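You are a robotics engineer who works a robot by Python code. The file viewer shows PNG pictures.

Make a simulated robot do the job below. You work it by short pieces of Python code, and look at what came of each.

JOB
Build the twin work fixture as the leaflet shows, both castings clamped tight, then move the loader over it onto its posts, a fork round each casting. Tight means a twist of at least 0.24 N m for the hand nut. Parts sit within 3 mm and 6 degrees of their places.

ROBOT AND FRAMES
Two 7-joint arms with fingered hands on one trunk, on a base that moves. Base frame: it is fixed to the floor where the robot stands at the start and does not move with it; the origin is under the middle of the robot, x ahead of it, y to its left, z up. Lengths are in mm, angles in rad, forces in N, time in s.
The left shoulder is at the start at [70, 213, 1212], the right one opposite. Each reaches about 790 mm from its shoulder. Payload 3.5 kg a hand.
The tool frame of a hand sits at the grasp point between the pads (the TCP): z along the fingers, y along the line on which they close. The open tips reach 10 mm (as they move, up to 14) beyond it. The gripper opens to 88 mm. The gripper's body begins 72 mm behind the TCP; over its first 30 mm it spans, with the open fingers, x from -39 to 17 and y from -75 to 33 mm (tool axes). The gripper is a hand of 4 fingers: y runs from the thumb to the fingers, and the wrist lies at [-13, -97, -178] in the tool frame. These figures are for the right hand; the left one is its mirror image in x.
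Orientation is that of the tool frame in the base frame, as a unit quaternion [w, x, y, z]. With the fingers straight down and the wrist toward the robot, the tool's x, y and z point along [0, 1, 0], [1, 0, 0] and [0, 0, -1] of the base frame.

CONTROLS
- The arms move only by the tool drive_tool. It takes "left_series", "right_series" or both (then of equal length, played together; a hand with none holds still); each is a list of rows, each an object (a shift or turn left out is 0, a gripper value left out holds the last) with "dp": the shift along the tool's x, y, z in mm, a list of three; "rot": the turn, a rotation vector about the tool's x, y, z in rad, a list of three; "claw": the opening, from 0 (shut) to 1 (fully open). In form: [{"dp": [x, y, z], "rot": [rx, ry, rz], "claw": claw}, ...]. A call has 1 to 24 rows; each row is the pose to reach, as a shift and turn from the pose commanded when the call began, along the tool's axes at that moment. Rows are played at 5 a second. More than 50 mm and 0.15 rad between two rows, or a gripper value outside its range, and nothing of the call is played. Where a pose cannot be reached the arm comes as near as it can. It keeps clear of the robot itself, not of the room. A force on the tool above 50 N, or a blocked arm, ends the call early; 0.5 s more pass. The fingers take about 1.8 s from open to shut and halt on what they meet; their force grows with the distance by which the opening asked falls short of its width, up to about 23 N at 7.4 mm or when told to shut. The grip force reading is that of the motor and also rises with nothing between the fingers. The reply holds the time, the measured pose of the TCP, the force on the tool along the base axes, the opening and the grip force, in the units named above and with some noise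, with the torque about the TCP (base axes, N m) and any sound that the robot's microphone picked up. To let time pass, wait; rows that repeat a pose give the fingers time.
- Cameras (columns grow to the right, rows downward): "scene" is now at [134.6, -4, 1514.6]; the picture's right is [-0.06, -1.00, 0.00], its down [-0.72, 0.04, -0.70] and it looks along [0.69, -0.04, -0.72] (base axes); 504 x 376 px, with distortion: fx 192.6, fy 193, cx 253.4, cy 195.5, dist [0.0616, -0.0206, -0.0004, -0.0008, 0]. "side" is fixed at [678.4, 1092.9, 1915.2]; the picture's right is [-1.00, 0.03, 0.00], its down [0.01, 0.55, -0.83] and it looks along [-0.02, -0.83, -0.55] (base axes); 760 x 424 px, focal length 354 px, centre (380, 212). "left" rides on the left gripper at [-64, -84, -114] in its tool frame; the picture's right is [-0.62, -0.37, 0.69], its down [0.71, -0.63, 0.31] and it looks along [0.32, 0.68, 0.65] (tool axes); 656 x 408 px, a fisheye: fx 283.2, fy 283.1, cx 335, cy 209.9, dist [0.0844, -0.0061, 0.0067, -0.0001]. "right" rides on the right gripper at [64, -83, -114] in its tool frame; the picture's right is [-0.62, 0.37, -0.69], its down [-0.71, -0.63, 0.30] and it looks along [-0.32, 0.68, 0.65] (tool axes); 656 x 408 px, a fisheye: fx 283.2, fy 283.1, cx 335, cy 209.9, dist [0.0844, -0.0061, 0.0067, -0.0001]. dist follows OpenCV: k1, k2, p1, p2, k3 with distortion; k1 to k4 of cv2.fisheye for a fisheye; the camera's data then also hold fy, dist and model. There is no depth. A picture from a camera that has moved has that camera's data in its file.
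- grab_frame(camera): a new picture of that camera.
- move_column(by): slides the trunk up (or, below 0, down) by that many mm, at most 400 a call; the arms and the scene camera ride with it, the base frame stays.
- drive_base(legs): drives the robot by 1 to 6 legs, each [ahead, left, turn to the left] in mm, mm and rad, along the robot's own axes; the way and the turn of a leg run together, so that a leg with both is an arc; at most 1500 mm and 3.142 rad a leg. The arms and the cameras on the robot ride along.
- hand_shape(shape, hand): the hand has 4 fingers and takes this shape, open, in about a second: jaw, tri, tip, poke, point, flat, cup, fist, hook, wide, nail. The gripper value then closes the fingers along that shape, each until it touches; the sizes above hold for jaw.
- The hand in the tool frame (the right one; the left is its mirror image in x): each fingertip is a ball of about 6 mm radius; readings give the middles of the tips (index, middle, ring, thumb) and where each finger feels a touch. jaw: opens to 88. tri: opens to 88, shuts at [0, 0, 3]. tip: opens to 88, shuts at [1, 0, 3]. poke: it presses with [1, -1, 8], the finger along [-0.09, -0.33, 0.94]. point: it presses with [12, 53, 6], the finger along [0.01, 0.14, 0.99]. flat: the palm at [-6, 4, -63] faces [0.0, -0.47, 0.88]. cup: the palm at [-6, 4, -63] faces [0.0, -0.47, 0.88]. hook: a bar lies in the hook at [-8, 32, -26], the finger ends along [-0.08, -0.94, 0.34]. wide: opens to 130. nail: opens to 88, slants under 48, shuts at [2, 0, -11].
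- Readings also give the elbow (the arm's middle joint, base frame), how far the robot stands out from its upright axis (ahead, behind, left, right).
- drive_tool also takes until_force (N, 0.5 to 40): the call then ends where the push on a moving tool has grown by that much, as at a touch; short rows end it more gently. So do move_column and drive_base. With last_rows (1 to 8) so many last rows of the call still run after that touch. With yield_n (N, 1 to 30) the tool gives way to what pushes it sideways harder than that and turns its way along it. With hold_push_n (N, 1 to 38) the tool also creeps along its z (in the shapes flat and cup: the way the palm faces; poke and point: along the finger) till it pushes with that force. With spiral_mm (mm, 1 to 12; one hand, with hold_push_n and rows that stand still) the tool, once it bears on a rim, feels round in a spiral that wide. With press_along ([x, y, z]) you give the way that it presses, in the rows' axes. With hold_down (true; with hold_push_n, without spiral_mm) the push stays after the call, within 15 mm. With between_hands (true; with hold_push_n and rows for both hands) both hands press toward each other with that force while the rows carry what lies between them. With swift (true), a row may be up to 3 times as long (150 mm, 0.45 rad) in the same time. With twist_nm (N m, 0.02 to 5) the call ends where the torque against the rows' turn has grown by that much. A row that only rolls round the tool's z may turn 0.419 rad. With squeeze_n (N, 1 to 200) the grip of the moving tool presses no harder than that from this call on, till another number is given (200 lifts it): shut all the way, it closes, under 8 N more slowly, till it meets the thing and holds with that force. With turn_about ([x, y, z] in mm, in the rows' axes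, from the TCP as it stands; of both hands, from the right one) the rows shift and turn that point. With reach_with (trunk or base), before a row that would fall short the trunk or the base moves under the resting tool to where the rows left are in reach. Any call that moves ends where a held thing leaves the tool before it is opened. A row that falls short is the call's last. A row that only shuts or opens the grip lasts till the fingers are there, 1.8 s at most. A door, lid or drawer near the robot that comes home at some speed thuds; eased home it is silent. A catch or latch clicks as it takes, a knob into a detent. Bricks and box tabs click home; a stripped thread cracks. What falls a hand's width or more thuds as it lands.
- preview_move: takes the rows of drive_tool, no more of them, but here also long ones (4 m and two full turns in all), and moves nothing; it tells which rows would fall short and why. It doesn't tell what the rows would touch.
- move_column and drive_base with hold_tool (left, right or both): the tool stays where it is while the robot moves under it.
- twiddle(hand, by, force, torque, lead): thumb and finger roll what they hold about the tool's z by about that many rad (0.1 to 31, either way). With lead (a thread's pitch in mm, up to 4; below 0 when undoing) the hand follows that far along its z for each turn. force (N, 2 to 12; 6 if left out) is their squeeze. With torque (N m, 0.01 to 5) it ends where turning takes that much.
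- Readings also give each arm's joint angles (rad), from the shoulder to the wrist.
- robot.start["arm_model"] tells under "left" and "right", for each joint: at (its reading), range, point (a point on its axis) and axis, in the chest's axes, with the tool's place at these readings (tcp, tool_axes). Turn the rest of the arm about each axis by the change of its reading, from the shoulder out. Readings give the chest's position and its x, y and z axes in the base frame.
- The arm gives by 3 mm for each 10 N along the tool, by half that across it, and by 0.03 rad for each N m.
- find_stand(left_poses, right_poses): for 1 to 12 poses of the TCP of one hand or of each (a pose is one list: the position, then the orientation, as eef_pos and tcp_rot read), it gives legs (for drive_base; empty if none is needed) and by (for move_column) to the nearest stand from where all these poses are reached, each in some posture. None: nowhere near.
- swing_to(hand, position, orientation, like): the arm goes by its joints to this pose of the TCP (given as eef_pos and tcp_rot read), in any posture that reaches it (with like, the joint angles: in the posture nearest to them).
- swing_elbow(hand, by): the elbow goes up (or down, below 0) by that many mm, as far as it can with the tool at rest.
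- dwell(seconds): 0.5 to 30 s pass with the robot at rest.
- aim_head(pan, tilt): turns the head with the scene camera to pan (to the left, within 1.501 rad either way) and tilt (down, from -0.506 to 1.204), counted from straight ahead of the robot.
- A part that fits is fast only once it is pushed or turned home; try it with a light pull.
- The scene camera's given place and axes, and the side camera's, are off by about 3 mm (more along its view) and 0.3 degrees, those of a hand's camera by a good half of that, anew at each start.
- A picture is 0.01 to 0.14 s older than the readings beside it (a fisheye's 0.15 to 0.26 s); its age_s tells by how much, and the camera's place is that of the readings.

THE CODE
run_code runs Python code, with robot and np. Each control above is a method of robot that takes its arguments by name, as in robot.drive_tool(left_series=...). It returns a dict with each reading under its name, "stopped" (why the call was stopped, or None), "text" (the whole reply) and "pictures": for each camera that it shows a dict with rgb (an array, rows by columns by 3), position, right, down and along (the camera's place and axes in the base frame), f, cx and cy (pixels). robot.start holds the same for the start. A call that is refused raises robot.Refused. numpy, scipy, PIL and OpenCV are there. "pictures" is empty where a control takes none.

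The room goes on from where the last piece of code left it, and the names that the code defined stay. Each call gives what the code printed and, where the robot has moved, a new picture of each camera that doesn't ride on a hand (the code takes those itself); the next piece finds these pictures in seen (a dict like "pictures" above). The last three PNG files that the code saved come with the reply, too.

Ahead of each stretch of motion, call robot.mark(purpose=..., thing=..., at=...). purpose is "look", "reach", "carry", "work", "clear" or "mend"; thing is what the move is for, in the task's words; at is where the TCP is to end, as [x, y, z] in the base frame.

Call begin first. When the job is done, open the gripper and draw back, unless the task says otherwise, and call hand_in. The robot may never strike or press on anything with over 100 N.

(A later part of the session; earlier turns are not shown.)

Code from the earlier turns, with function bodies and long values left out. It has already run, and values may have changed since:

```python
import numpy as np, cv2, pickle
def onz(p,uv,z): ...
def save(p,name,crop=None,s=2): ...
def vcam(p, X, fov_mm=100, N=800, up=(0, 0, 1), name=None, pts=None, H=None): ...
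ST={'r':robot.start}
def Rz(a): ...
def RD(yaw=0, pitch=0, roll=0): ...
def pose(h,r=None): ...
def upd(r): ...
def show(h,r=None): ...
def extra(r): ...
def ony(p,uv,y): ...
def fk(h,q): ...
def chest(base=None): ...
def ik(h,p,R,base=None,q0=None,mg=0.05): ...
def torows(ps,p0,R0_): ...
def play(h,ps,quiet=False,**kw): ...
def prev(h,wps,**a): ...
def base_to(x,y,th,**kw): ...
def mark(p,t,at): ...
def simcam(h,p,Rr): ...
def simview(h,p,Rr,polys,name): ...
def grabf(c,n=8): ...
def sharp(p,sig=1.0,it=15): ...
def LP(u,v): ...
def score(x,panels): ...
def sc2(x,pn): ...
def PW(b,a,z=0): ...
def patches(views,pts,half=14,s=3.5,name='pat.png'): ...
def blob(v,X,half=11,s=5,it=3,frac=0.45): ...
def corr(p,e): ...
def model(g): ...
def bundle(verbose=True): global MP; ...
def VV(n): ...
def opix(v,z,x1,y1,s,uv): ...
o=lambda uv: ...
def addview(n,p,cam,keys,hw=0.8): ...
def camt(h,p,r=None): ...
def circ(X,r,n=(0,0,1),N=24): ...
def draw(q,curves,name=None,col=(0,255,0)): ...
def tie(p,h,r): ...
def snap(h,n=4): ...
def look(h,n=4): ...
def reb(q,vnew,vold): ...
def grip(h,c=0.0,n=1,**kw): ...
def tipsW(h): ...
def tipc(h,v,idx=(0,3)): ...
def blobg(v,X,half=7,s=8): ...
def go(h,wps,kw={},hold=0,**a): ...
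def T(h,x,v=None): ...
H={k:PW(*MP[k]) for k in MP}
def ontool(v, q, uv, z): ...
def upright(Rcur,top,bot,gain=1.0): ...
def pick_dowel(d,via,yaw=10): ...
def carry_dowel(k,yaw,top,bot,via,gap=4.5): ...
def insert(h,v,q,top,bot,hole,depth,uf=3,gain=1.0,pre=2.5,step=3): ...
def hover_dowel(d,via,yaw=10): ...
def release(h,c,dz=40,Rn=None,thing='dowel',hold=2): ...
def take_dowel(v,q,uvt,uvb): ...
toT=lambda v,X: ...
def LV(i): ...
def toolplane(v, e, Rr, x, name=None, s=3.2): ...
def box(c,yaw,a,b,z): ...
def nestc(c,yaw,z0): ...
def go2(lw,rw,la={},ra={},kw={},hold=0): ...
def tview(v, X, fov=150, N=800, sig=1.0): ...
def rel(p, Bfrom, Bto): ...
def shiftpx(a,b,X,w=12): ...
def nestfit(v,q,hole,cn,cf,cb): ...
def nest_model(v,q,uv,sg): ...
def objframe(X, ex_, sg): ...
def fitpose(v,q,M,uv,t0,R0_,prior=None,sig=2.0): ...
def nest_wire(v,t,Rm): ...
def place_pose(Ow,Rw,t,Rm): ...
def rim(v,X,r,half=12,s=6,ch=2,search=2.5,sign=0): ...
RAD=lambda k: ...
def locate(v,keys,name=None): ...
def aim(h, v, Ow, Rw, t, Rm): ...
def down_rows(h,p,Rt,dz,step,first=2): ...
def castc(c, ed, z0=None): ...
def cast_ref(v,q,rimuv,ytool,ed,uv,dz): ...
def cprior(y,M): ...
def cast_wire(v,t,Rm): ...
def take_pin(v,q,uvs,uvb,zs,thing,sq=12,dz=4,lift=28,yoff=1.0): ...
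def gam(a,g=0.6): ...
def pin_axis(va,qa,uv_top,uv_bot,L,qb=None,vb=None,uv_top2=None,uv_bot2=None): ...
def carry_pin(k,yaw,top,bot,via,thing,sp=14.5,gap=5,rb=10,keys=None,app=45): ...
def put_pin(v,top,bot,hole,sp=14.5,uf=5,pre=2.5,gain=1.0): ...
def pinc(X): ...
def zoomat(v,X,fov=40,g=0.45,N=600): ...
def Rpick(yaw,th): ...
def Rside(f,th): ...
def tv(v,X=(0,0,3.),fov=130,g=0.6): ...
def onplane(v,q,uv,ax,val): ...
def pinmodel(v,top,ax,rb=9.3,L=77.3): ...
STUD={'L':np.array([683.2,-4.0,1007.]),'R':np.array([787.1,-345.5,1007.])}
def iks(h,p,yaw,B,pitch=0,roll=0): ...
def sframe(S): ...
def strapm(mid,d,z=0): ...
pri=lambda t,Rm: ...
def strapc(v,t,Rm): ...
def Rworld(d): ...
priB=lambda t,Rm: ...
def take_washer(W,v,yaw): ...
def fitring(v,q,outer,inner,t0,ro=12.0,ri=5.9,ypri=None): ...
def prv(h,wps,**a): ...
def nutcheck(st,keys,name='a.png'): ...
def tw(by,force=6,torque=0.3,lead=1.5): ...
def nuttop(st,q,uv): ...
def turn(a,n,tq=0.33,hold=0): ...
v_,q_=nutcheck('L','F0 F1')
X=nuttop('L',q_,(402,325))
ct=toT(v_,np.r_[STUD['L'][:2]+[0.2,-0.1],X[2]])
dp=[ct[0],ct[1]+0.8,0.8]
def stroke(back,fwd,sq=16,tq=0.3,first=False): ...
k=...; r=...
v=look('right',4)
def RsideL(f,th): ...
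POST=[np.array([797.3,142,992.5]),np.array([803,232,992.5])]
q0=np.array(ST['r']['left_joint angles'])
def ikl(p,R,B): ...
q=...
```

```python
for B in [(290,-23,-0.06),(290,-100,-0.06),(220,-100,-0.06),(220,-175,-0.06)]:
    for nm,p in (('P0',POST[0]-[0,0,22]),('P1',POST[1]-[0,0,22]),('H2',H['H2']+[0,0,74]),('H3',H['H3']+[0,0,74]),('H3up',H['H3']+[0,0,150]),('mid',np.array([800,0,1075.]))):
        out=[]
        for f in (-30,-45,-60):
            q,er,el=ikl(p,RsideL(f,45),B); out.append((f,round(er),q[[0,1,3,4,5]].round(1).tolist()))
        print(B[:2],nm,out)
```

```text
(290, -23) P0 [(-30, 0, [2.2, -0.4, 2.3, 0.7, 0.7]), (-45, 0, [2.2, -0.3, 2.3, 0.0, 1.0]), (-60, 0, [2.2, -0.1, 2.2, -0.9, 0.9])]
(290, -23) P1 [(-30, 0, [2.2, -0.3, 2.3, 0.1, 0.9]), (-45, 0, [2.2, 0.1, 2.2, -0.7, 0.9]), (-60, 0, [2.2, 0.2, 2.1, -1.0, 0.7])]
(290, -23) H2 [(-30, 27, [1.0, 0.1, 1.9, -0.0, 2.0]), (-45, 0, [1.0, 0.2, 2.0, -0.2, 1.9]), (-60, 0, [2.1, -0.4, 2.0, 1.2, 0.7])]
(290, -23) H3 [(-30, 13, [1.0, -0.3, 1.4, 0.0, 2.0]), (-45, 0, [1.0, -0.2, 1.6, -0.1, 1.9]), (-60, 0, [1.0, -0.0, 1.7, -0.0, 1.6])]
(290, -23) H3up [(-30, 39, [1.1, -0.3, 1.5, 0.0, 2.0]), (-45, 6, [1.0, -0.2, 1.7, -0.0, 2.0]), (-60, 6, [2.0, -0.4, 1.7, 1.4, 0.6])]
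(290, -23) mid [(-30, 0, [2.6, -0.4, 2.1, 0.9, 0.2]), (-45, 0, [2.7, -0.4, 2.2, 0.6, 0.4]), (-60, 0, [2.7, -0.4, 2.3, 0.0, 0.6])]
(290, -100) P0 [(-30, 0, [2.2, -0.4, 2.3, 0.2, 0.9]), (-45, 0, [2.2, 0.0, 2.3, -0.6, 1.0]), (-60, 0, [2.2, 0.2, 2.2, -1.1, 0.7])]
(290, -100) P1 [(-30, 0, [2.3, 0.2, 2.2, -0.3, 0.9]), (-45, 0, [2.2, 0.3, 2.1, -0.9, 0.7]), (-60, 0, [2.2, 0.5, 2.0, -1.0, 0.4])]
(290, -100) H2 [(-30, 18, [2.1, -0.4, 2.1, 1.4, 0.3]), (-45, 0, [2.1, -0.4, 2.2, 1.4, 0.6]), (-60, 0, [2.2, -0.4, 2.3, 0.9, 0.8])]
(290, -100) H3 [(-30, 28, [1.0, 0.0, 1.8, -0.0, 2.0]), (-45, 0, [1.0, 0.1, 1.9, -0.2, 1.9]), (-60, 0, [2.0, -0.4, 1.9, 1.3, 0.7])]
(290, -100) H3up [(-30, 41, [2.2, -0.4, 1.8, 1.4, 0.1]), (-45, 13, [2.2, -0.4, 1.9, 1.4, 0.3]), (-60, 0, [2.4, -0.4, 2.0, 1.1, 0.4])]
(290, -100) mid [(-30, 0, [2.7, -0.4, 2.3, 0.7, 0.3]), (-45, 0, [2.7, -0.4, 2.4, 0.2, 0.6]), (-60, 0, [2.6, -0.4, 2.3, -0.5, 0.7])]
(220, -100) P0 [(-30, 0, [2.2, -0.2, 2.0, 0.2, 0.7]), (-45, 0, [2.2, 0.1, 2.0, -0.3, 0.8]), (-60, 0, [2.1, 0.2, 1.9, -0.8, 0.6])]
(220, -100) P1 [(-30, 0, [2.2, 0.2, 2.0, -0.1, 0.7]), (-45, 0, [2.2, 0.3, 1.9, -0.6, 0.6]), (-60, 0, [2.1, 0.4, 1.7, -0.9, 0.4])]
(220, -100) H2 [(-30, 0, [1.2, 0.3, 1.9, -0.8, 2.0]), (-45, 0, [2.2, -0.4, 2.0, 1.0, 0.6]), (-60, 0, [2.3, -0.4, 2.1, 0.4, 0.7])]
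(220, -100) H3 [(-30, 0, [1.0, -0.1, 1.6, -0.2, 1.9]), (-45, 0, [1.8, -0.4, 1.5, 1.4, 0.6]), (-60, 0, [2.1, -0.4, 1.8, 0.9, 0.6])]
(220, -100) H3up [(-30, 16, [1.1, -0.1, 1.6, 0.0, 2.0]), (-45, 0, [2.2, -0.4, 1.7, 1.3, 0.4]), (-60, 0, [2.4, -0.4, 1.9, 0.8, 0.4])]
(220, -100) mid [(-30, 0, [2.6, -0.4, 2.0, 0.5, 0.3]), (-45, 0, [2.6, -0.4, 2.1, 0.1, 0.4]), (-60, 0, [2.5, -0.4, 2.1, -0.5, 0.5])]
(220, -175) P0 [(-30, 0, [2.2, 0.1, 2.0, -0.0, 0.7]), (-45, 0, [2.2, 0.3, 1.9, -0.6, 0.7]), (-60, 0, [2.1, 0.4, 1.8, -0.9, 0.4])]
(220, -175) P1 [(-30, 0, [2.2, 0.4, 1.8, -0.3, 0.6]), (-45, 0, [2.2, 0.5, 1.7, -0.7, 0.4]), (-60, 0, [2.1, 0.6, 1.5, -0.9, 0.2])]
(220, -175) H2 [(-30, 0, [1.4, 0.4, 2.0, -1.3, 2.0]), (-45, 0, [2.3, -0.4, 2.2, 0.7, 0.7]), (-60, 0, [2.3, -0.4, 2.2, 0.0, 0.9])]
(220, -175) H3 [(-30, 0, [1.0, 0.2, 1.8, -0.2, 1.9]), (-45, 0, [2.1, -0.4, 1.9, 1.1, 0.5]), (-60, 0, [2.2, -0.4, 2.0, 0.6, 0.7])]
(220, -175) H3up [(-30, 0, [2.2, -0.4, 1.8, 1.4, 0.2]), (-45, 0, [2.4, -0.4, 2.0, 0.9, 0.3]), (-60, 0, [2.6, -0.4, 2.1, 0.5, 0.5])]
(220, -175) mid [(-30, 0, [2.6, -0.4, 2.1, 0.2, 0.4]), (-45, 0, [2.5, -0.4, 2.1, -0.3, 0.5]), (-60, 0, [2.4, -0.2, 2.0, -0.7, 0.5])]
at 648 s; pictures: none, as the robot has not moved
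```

```python
BP=(220,-215,-0.06); Bc=tuple(ST['r']['robot x, y, heading'])
e,Rr=pose('right'); mark('clear','hand nut',e+[0,0,45]); grip('right',45/88,1)
pr=rel(np.array([700,-440,1090.]),BP,Bc); print(pr)
e,Rr=pose('right')
wps=[(e+[0,0,50],None),(pr,RD(60))]
if prv('right',wps,blend=22):
    go('right',[(e+[0,0,48],None)],step=25,hold=1); vL_done=look('right',4)
    go('right',wps[1:])
    mark('reach','post',POST[1]-[0,0,22])
    base_to(*BP)
    Rg=RsideL(-50,45); gc=np.array([0,-1,3.])
    g=POST[1]-[0,0,22]-Rg@gc; fv=np.array([np.cos(np.radians(-50)),np.sin(np.radians(-50)),0])
    pre=g-fv*38+[0,0,8]
    wps=[(pre-fv*25+[0,0,70],Rg),(pre,Rg)]
    print(pose('left')[0]); 
    if prv('left',wps,blend=25):
        go('left',wps,blend=25,claw=46/88,hold=2)
        vP=look('left',6); q=vcam(sharp(vP,0.8,8),POST[1]-[0,0,40],170,800); q['rgb']=gam(q['rgb'],0.8)
        draw(q,[circ(POST[1],12),circ(POST[1]+[0,0,16],3),circ(POST[1]-[0,0,95.5],12),circ(POST[0],12),circ(POST[0]-[0,0,95.5],12)],'b.png')
q_=vcam(sharp(vL_done,0.8,8),STUD['L']+[0,0,-5],140,700); draw(q_,[],'a.png')
```

```text
right t 649.4 pos [ 683.9   -2.8 1016.1] yaw 105.9 z [0.001, -0.004, -1.0] F [-0.8, 0.0, 0.2] M [0.01, -0.03, -0.02] w 44.9 gf 0.0 stop None
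  > right joints allow a turn about the tool's z of: [1.571, -1.396]
  tips [[0.8, 29.1, 3.5], [-7.6, -2.6, -40.4], [-21.5, -5.7, -47.5], [-0.5, -29.2, 2.3]]
[ 770.02 -247.92 1090.  ]
11 every row is in reach
right t 650.7 pos [ 684.7   -2.7 1062.8] yaw 105.9 z [-0.001, -0.004, -1.0] F [-0.2, -0.6, -0.9] M [-0.02, -0.02, 0.0] w 44.9 gf 0.0 stop None
  > right joints allow a turn about the tool's z of: [1.745, -1.396]
right t 653.2 pos [ 768.2 -250.4 1091.1] yaw 60.0 z [0.004, 0.001, -1.0] F [0.1, -0.1, 0.0] M [-0.02, 0.0, 0.02] w 44.9 gf 0.1 stop None
  > right joints allow a turn about the tool's z of: [2.967, -2.793]
base [224.4, -217.2, -0.059] None
[ 607.6  124.  1120.3]
14 every row is in reach
left t 659.1 pos [778.  266.  978.8] yaw 40.1 z [0.454, -0.544, -0.706] F [-0.4, -0.7, -0.7] M [-0.01, -0.01, -0.02] w 45.7 gf 0.1 stop None
  > left joints allow a turn about the tool's z of: [0.873, -2.094]
at 659 s; pictures: scene, side, b.png, a.png
```

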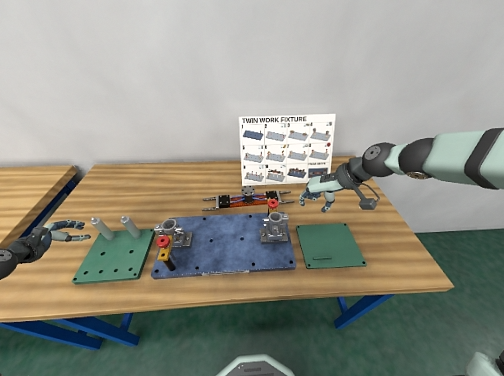

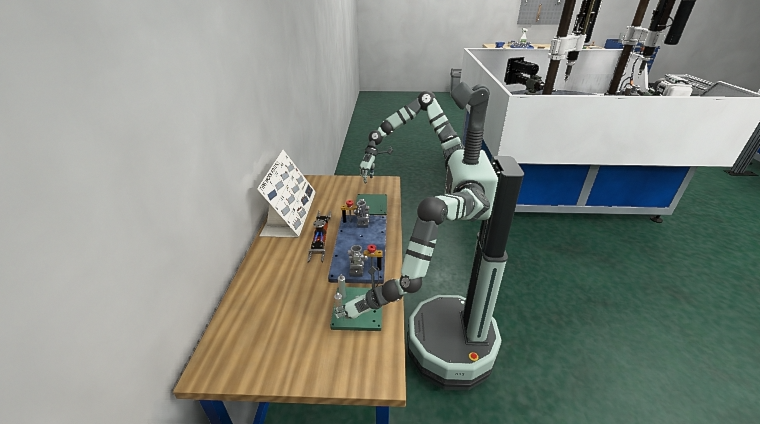

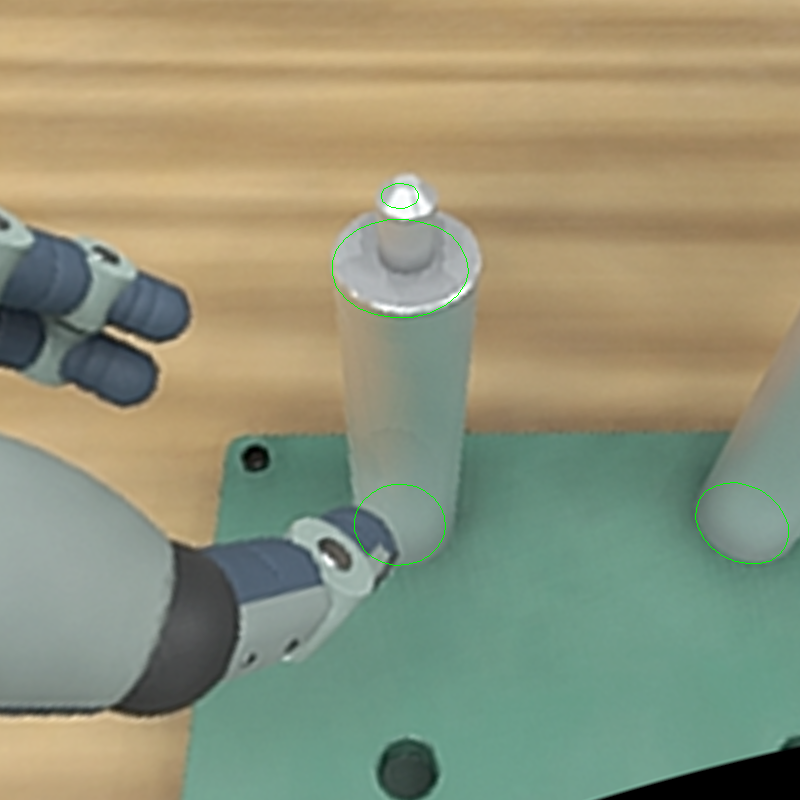

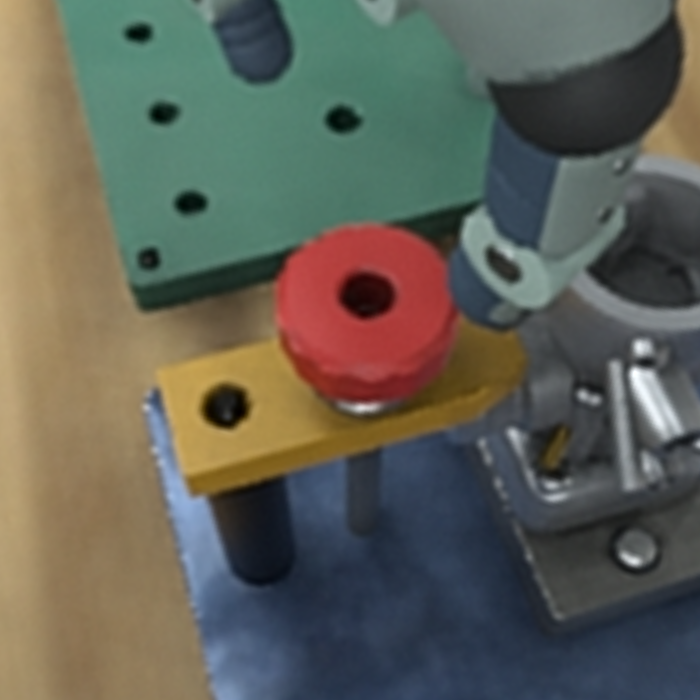

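```python
a_=onz(q,(406,260),992.5); b_=onz(q,(405,521),897); print(a_,b_)
Pc=(a_+b_)/2
e,Rr=pose('left'); g=np.r_[Pc[:2],970.5]-Rg@gc+fv*0.8+(e-vP['eef'])
r=go('left',[(g,Rg)],step=12,hold=2,end=4,kw=dict(until_force=3))
vP1=look('left',6)
def postc(v,top,ax,L=95.5,rb=13):
    n=v['Rt']@ax
    return [circ(T('',top,v),rb,n),circ(T('',top+ax*L,v),rb,n),circ(T('',top+ax*(L+14.5),v),5,n),circ(T('',top-ax*16,v),2,n)]
ax0=Rg.T@np.array([0,0,-1.]); top0=gc-22*ax0
qP=vcam(sharp(vP1,0.8,8),T('',gc+ax0*30,vP1),150,800); qP['rgb']=gam(qP['rgb'],0.8); draw(qP,postc(vP1,top0,ax0),'a.png'); print(r['left_fingertips'])
```

```text
[804.49 230.84 992.5 ] [803.7  230.63 897.  ]
left t 661.5 pos [804.1 230.3 973.8] yaw 40.2 z [0.46, -0.539, -0.706] F [-0.7, -0.5, 0.1] M [0.0, 0.0, -0.01] w 45.7 gf 0.1 stop None
  > left joints allow a turn about the tool's z of: [1.047, -2.094]
[[-7.8, 28.5, 3.6], [7.1, 29.7, 2.5], [20.8, -6.7, -45.7], [-0.1, -30.1, 3.2]]
at 661 s; pictures: scene, side, a.png
```

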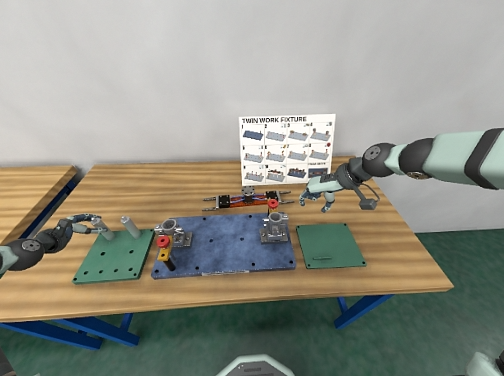

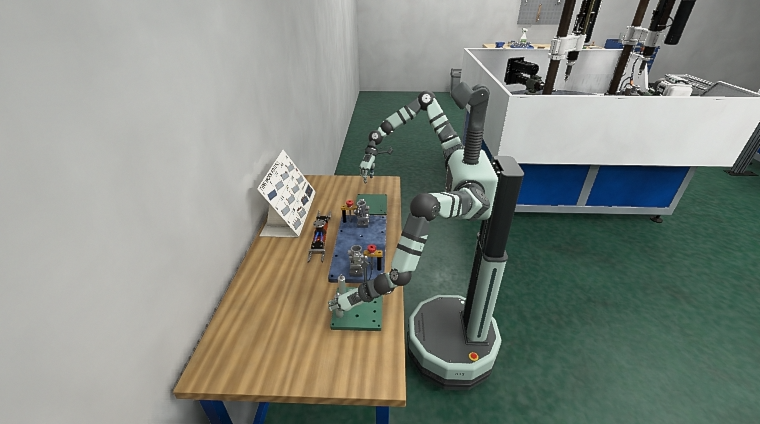

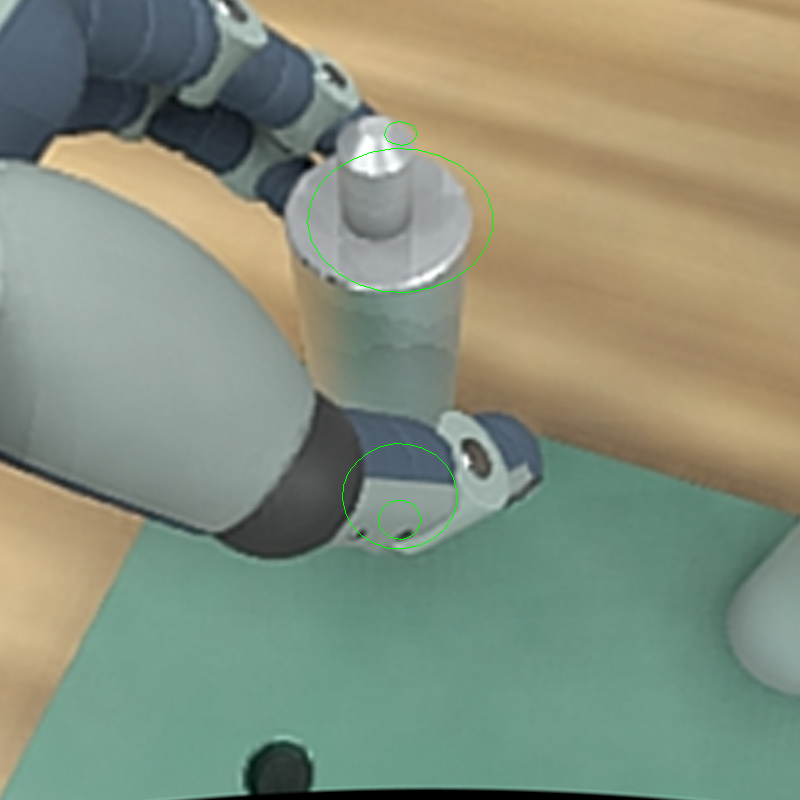

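```python
X=onz(qP,(379,217),992.5); d=X-T('',gc,vP1); print(d,d@fv,d@Rg[:,1])
sh=fv*(d@fv+0.5)+Rg[:,1]*(d@Rg[:,1])
e,Rr=pose('left'); dp=(Rr.T@sh).tolist()
r=upd(robot.drive_tool(left_series=[{'dp':dp,'claw':0.45},{'dp':dp,'claw':0.0},{'dp':dp,'claw':0.0}],squeeze_n=12)); show('left'); extra(r); print(r['left_fingertips'])
vP2=look('left',6); qP2=vcam(sharp(vP2,0.8,8),T('',gc+ax0*30,vP2),150,800); qP2['rgb']=gam(qP2['rgb'],0.8); draw(qP2,postc(vP2,top0,ax0),'a.png')
```

```text
[ 0.02  3.15 20.82] -2.4022397274867635 2.0428036095844724
left t 663.3 pos [805.6 234.4 973. ] yaw 40.1 z [0.458, -0.538, -0.707] F [0.0, -0.6, -0.8] M [0.04, 0.0, -0.04] w 17.6 gf 8.4 stop None
  > left_touch: [[-5.9, 8.7, 1.7], [7.3, 11.7, 3.3], -, [-0.7, -15.0, 1.7]]
  > left joints allow a turn about the tool's z of: [0.873, -2.094]
[[-7.6, 11.9, 4.3], [7.0, 14.8, 3.9], [20.6, -5.5, -50.8], [0.5, -17.5, 2.0]]
at 663 s; pictures: scene, side, a.png
```

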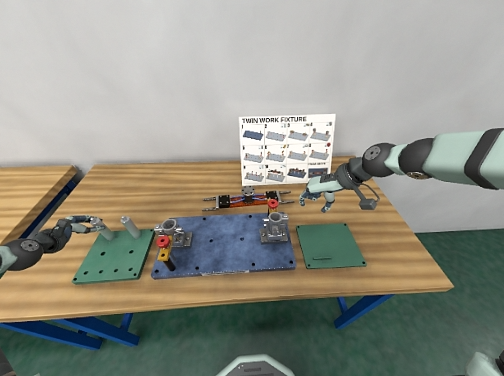

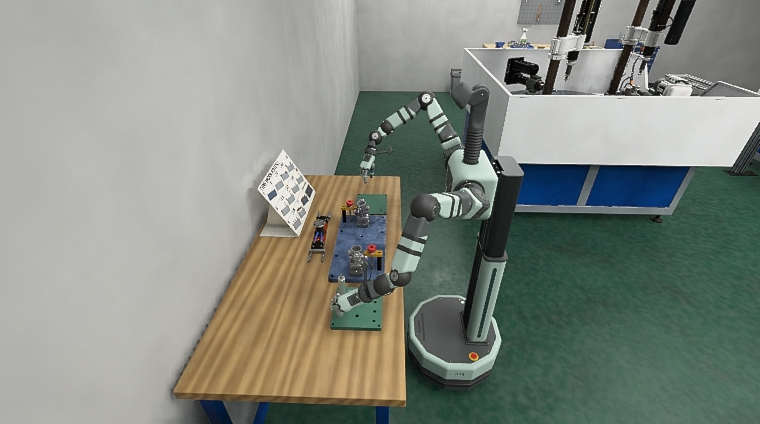

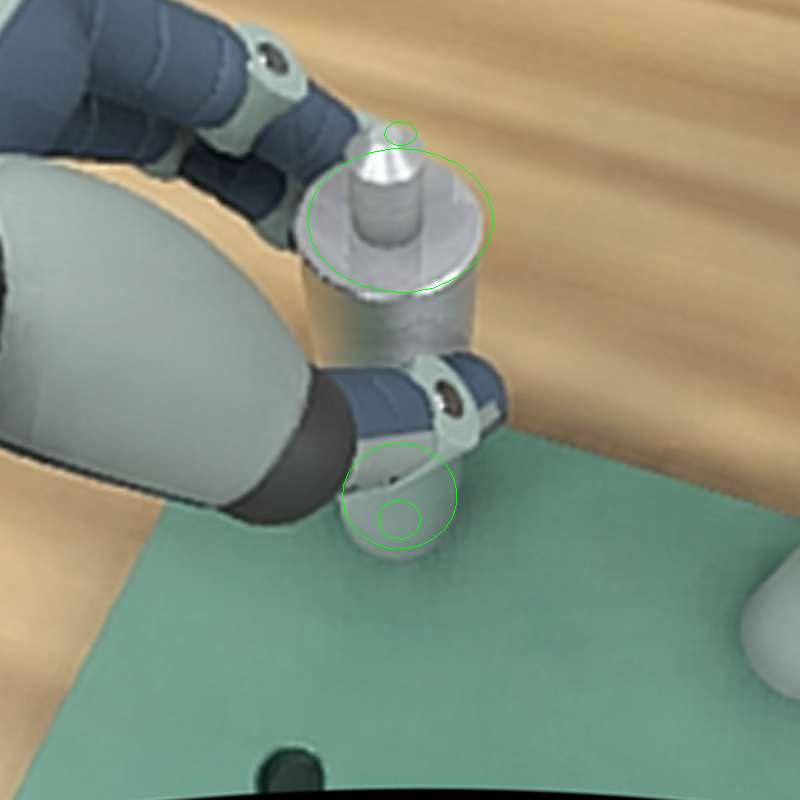

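```python
e,Rr=pose('left'); mark('carry','post',H['H3']+[0,0,76])
r=go('left',[(e+[0,0,8],None)],step=4,hold=5); print(r['left_fingertips'],r['left_mean force'])
vP3=look('left',6); qP3=vcam(sharp(vP3,0.8,8),T('',gc+ax0*30,vP3),150,800); qP3['rgb']=gam(qP3['rgb'],0.8); draw(qP3,postc(vP3,top0,ax0),'a.png')
```

```text
left t 664.8 pos [805.7 234.3 982.1] yaw 40.1 z [0.458, -0.538, -0.707] F [0.1, 0.7, -1.3] M [0.03, 0.0, 0.03] w 17.6 gf 12.0 stop None
  > left_touch: [[-5.8, 7.3, -1.5], [7.9, 10.8, 3.0], -, [1.7, -11.1, 0.8]]
  > left joints allow a turn about the tool's z of: [1.047, -2.094]
[[-6.5, 9.8, 3.0], [7.7, 14.0, 3.1], [20.4, -3.0, -55.0], [-0.2, -15.6, 2.4]] [0.04, 0.21, -1.52]
at 665 s; pictures: scene, side, a.png
```

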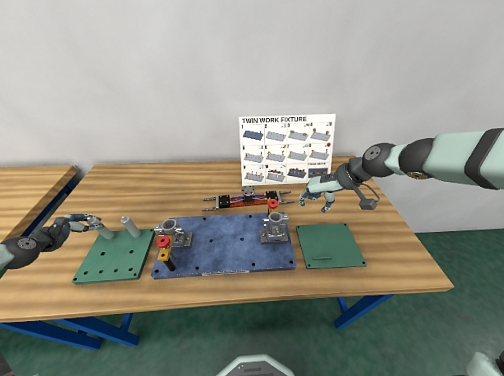

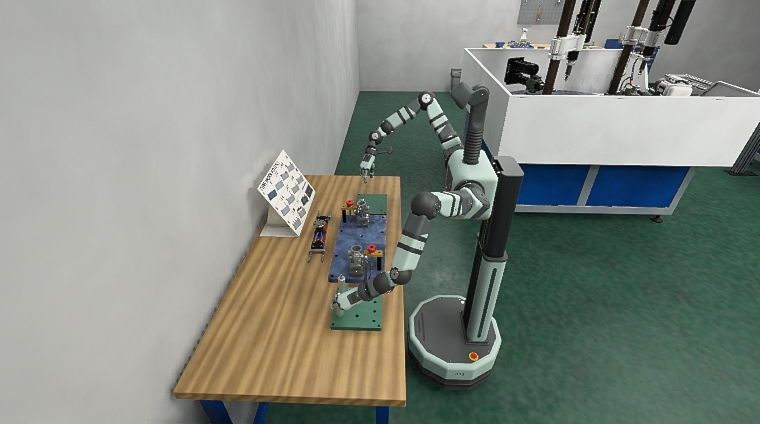

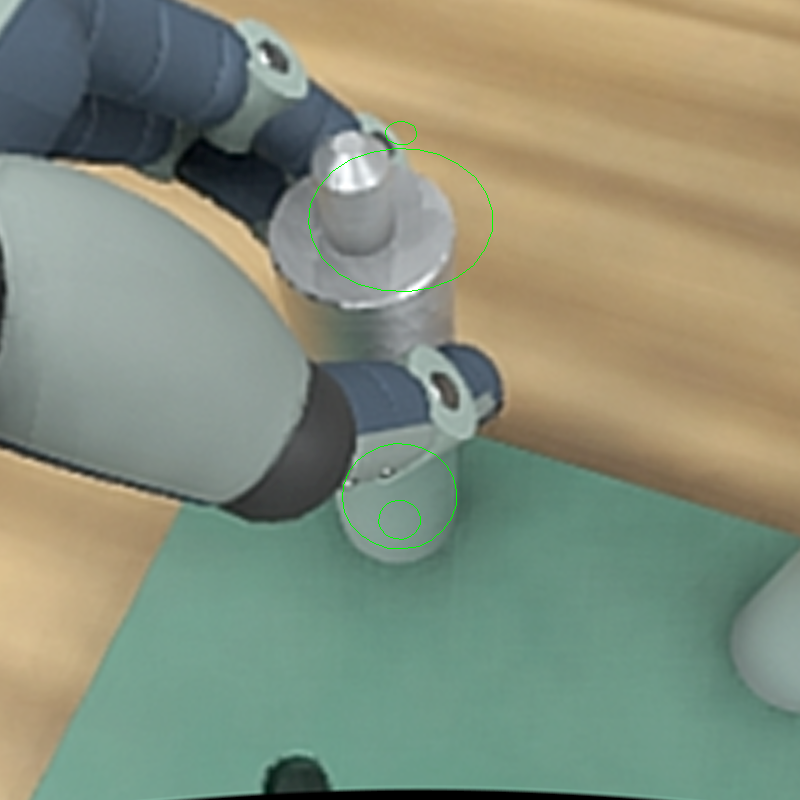

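```python
e,Rr=pose('left'); mark('mend','post',e-[0,0,8])
r=play('left',[[e-[0,0,dz],Rr,None] for dz in (2.5,5,7,9,10.5)],until_force=3)
grip('left',46/88,1)
e,Rr=pose('left'); YP=-25
hov=np.r_[804.3,232.5,1030.]
wps=[(e-fv*14+[0,0,22],None),(hov+[-12,12,14],RD(10,0,0)),(hov+[0,0,8],RD(YP))]
if prv('left',wps,blend=10,step=20):
    go('left',wps,blend=10,step=20)
    r=upd(robot.hand_shape(shape='tip',hand='left'))
    mark('reach','post',POST[1]-[0,0,3])
    go('left',[(hov-[0,0,4],RD(YP))],claw=42/88,step=4,hold=2); print(ST['r']['left_fingertips'])
    vP=look('left',6); q=vcam(sharp(vP,0.8,8),POST[1]-[0,0,35],150,800); q['rgb']=gam(q['rgb'],0.8)
    Pq=np.array([804.3,232.5,992.5]); draw(q,[circ(Pq,13),circ(Pq+[0,0,16],2),circ(Pq-[0,0,95.5],13)],'a.png')
```

```text
left t 666.2 pos [809.1 229.8 977.5] yaw 39.8 z [0.461, -0.541, -0.703] F [3.4, -3.8, -0.1] M [0.03, -0.08, 0.02] w 10.0 gf 12.4 stop stopped in row 5 (left hand): the force on the tool changed by as much as was asked; the commanded pose now lies on the row's line, as far along as the tool got
  > left_touch: [-, [10.0, 8.3, 1.8], -, [2.5, -12.5, -17.9]]
  > left joints allow a turn about the tool's z of: [0.873, -2.094]
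  > stopped in row 5 (left hand): the force on the tool changed by as much as was asked; the commanded pose now lies on the row's line, as far along as the tool got
left t 668.4 pos [807.7 230.5 977.2] yaw 39.9 z [0.461, -0.543, -0.702] F [0.0, 0.6, 0.0] M [-0.01, 0.06, 0.02] w 44.9 gf 0.0 stop None
  > left joints allow a turn about the tool's z of: [0.873, -2.094]
  tips [[-6.7, 28.5, 2.9], [7.1, 29.3, 2.9], [21.5, -6.2, -47.0], [0.6, -30.0, 1.7]]
15 every row is in reach
left t 671.7 pos [ 801.4  235.7 1035.8] yaw -25.2 z [-0.005, 0.008, -1.0] F [0.3, 1.1, 0.2] M [0.03, -0.03, 0.05] w 44.9 gf 0.0 stop None
  > left joints allow a turn about the tool's z of: [0.175, -2.793]
left t 674.3 pos [ 804.5  233.  1026.9] yaw -24.9 z [0.0, -0.004, -1.0] F [-0.4, -0.5, 0.8] M [0.0, 0.01, -0.01] w 40.9 gf 0.0 stop None
  > left joints allow a turn about the tool's z of: [0.175, -2.793]
[[0.9, 25.4, 3.1], [7.1, -4.4, -39.4], [21.5, -6.2, -47.0], [-0.4, -28.6, 4.1]]
at 674 s; pictures: scene, side, a.png
```

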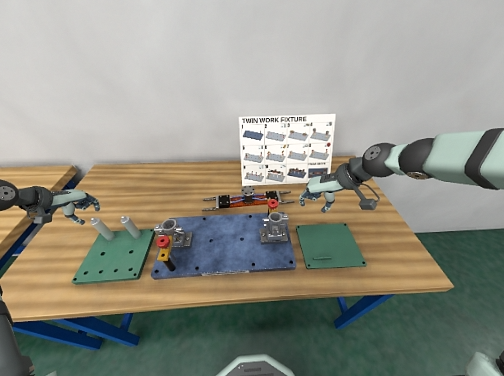

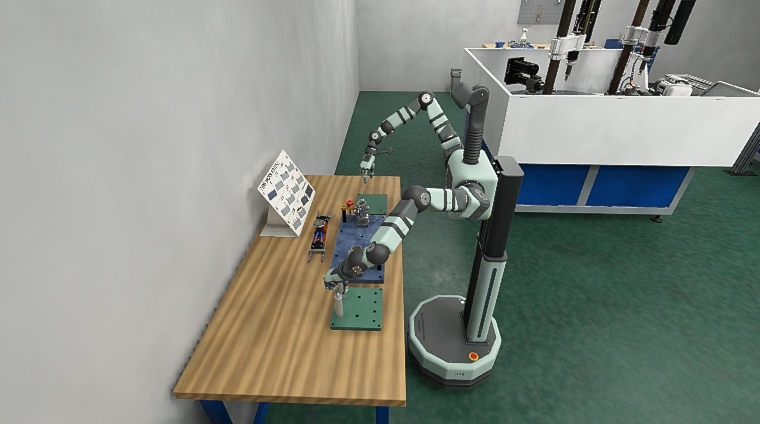

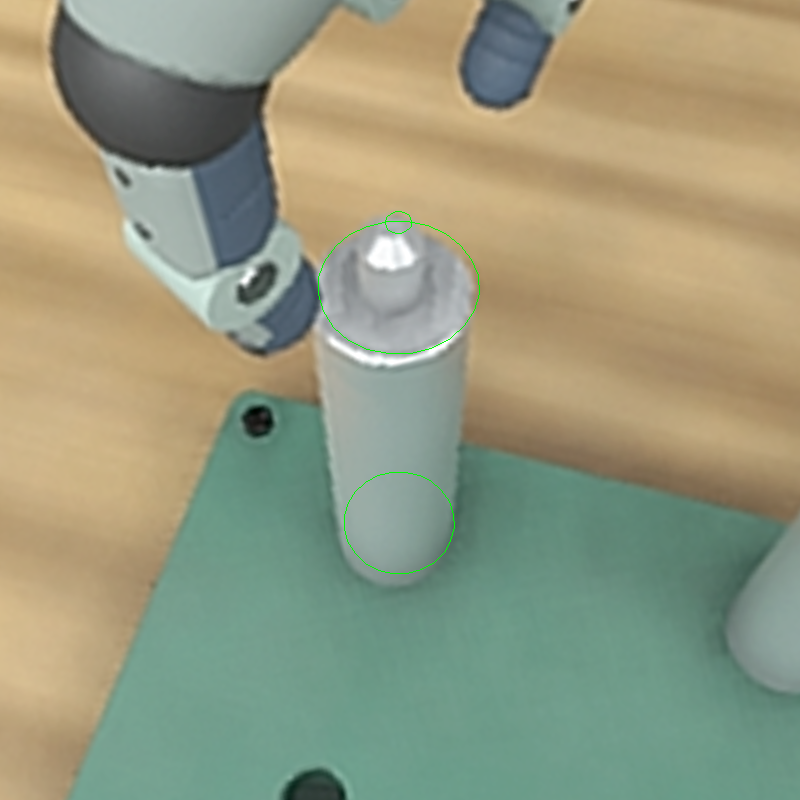

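```python
a_=onz(q,(393,295),992.5); b_=onz(q,(395,533),897); print(a_,b_)
RP=RD(YP); e,Rr=pose('left'); g=np.r_[(a_[:2]*0.6+b_[:2]*0.4),989.3]-RP@np.array([-0.3,-1.7,0])+(e-vP['eef'])
r=go('left',[(g+[0,0,16],RP),(g,RP)],step=11,hold=2,end=4,blend=6,kw=dict(until_force=3))
vP1=look('left',6); top0=np.array([-0.3,-1.7,-3.2]); ax0=np.array([0,0,1.])
def pv(v): 
    q=tv(v,(0,0,35),140,0.8); return q
qP=pv(vP1); draw(qP,postc(vP1,top0,ax0),'a.png'); print(r['left_fingertips'])
```

```text
[802.26 232.98 992.5 ] [801.24 232.81 897.  ]
left t 676.3 pos [803.5 232.9 989.3] yaw -25.1 z [-0.001, 0.002, -1.0] F [0.4, -0.8, 0.3] M [0.01, 0.0, -0.02] w 41.5 gf 0.0 stop None
  > left joints allow a turn about the tool's z of: [0.349, -2.793]
[[0.9, 25.4, 3.1], [6.7, -3.5, -38.8], [21.5, -6.2, -47.0], [0.3, -28.3, 1.8]]
at 676 s; pictures: scene, side, a.png
```

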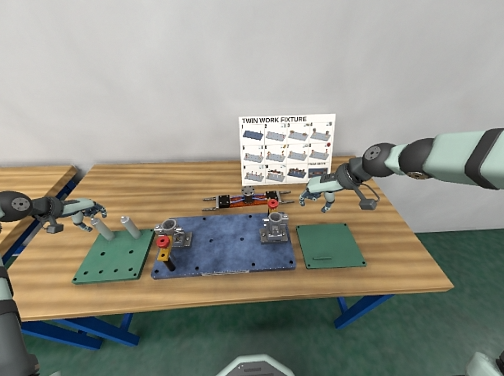

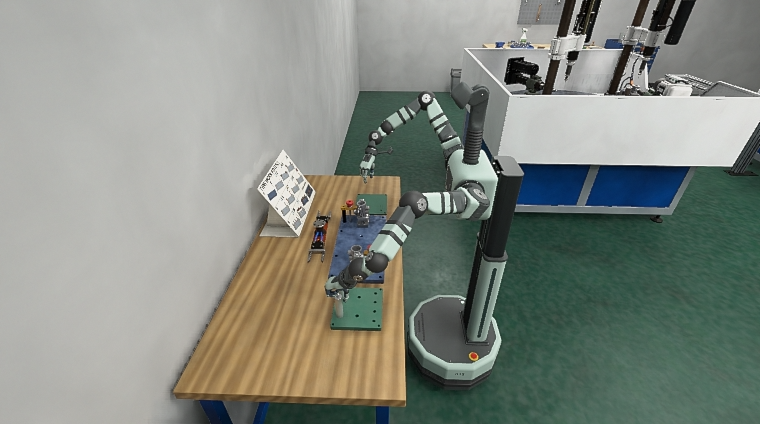

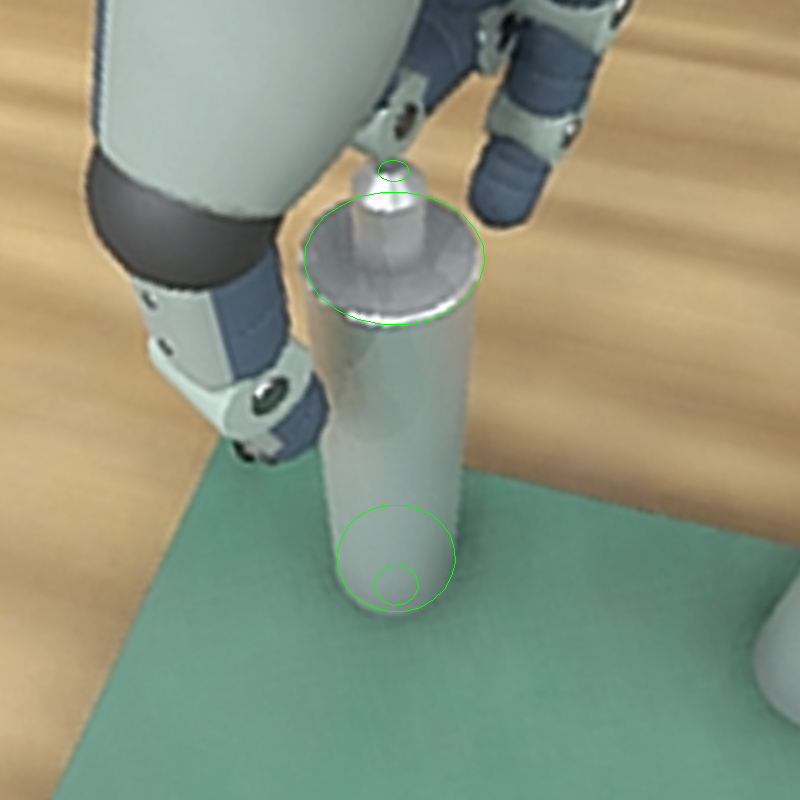

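```python
r=grip('left',0.0,2,squeeze_n=8)
vP2=look('left',6)
e,Rr=pose('left'); mark('carry','post',H['H3']+[0,0,92])
r=go('left',[(e+[0,0,9],None)],step=4.5,hold=5); print(r['left_fingertips'],r['left_mean force'])
vP3=look('left',6); qP2=pv(vP2); qP3=pv(vP3); draw(qP2,postc(vP2,top0,ax0),'a.png'); draw(qP3,postc(vP3,top0,ax0),'b.png')
```

```text
left t 678.2 pos [803.5 232.9 989.3] yaw -25.1 z [-0.001, 0.002, -1.0] F [-0.5, -0.3, 0.9] M [0.0, -0.01, 0.0] w 23.7 gf 8.4 stop None
  > left_touch: [[0.0, 12.4, 2.9], -, -, [0.1, -13.1, 2.4]]
  > left joints allow a turn about the tool's z of: [0.349, -2.793]
  tips [[0.0, 16.5, 3.4], [7.0, -2.9, -44.9], [21.4, -5.6, -50.5], [0.3, -17.1, 2.4]]
left t 680.0 pos [805.3 232.2 998.4] yaw -25.1 z [-0.001, 0.002, -1.0] F [0.4, 0.7, -1.3] M [0.02, 0.04, -0.01] w 23.2 gf 7.4 stop None
  > left_touch: [[1.0, 11.6, 3.1], -, -, [0.1, -12.2, 1.7]]
  > left joints allow a turn about the tool's z of: [0.349, -2.793]
[[0.0, 16.5, 3.4], [6.3, -1.8, -49.6], [21.1, -4.1, -54.6], [-1.0, -16.6, 2.2]] [-0.06, 0.08, -1.51]
at 680 s; pictures: scene, side, a.png, b.png
```

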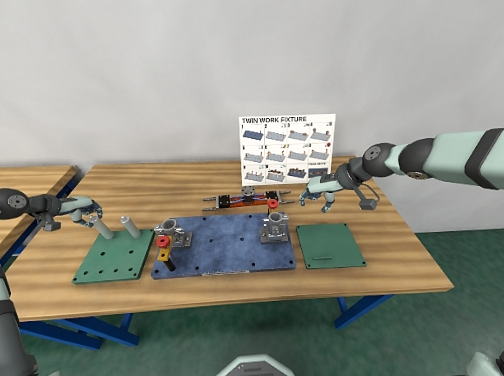

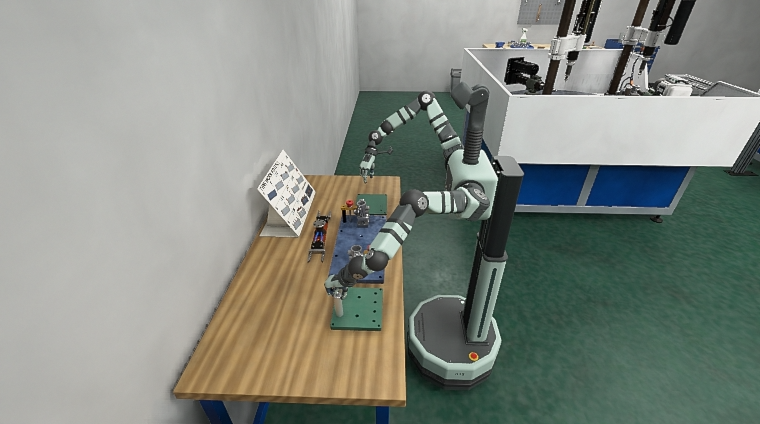

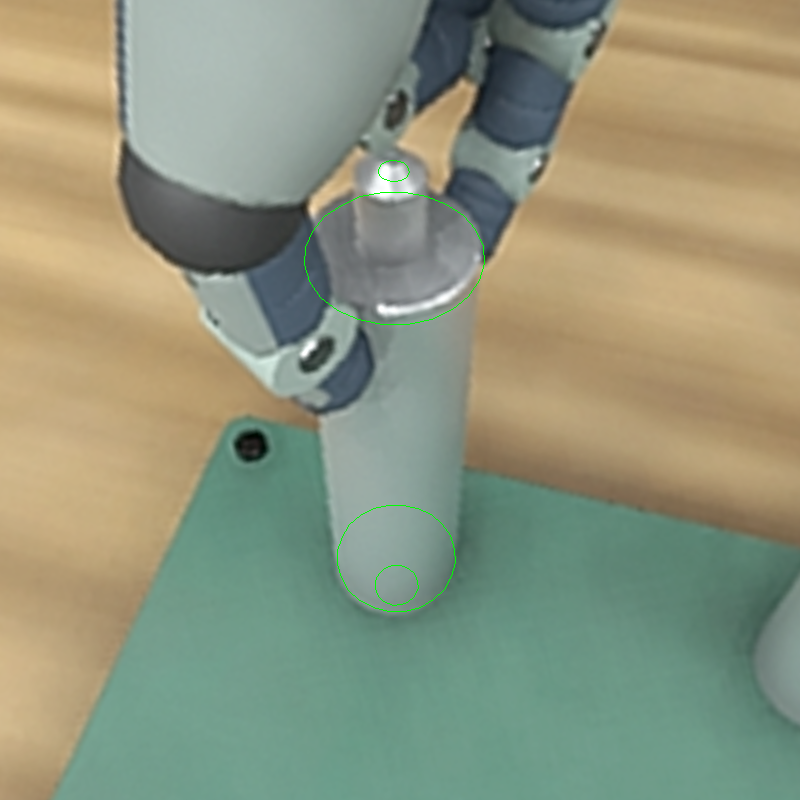

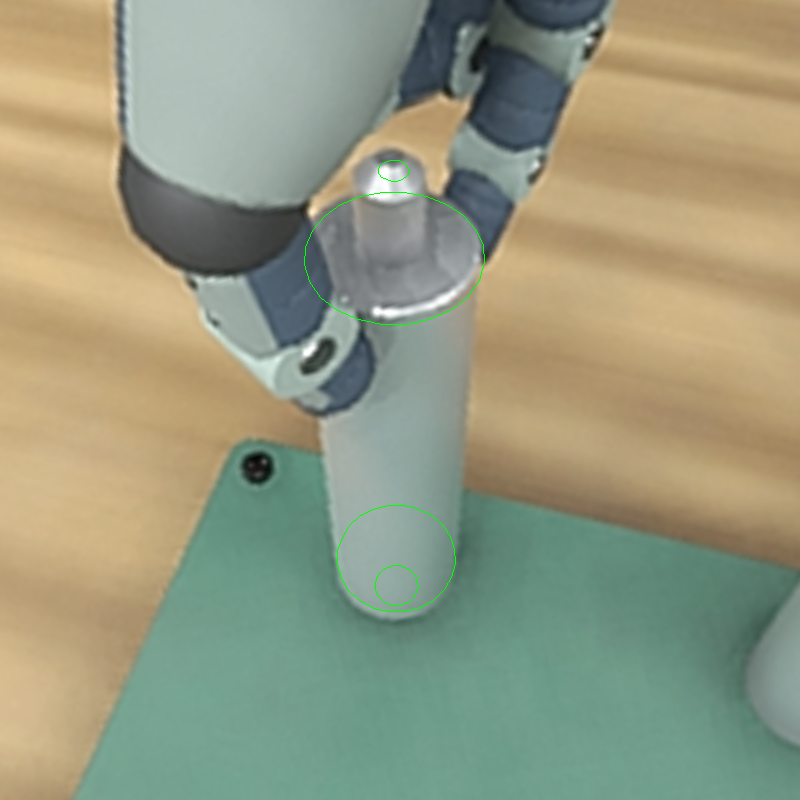

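```python
top=ontool(vP3,qP3,(393,254),-3.0); bot=ontool(vP3,qP3,(397,564),92.6); print(top,bot)
ax=(bot-top)/np.linalg.norm(bot-top); endp=bot+ax*14.5
def carry_post(k,via,yaw):
    Rn,ang=upright(RD(yaw),top,bot,0.5); p1=H[k]+[0,0,7]-Rn@endp; print('tilt',ang)
    wps=via+[(p1+[0,0,16],Rn),(p1,Rn)]; kw=dict(step=30,blend=25,end=5)
    if not prv('left',wps,**kw): return None
    r=go('left',wps,hold=3,**kw); print(r['left_fingertips'])
    return look('left',6)
e,Rr=pose('left')
via=[(e+[0,0,36],None),(np.array([846,180,1042.]),None),(np.array([846,40,1045.]),RD(-35)),(np.array([815,-110,1042.]),RD(-45))]
vm=carry_post('H3',via,-50)
if vm is not None:
    vm2=locate(locate(vm,'B2 B3 F2'),'B2 B3 F2'); print(vm2['eef']-vm['eef'])
    qm=pv(vm2); draw(qm,postc(vm2,top,ax)+[circ(H[k],7) for k in H],'a.png'); save(vm,'c.png')
    vr=look('right',6); vr2=locate(vr,'B2 B1 F2 F1 H2')
    qr=vcam(sharp(vr2,0.8,8),H['H3']+[0,0,15],70,800); qr['rgb']=gam(qr['rgb'],0.7); draw(qr,postc(vm2,top,ax)+[circ(H['H3'],6.5)],'b.png')
```

```text
[ 0.11 -1.52 -3.  ] [-1.38 -2.85 92.6 ]
tilt 1.1976682080727088
21 every row is in reach
left t 685.8 pos [ 731.7 -230.8 1017.1] yaw -50.2 z [0.009, -0.001, -1.0] F [-0.5, 0.1, -1.3] M [-0.04, -0.01, 0.01] w 23.1 gf 8.5 stop None
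  > left_touch: [[-0.2, 12.4, 2.8], -, -, [0.0, -13.7, 1.8]]
  > left joints allow a turn about the tool's z of: [1.571, -0.349]
[[0.0, 16.5, 3.4], [6.3, -1.8, -49.6], [21.1, -4.1, -54.6], [-1.0, -16.6, 2.2]]
locate [-0.18 -2.26 -0.66 -0.76  0.47  0.55] res mm [('B2', [0.0, 6.0]), ('B3', [-1.6, -3.7]), ('F2', [0.1, 0.0])]
locate [ 0.04 -0.11 -0.45 -0.16  0.13  0.65] res mm [('B2', [-0.3, 5.9]), ('B3', [-1.9, -3.4]), ('F2', [0.1, -0.0])]
[-0.19 -2.34 -1.16]
locate [-0.17  0.36  0.04  0.1  -1.11  4.89] res mm [('B2', [-2.5, -2.7]), ('B1', [4.3, -2.1]), ('F2', [0.6, 1.1]), ('F1', [-0.5, 0.2]), ('H2', [-1.8, -0.7])]
at 686 s; pictures: scene, side, a.png, c.png, b.png
```

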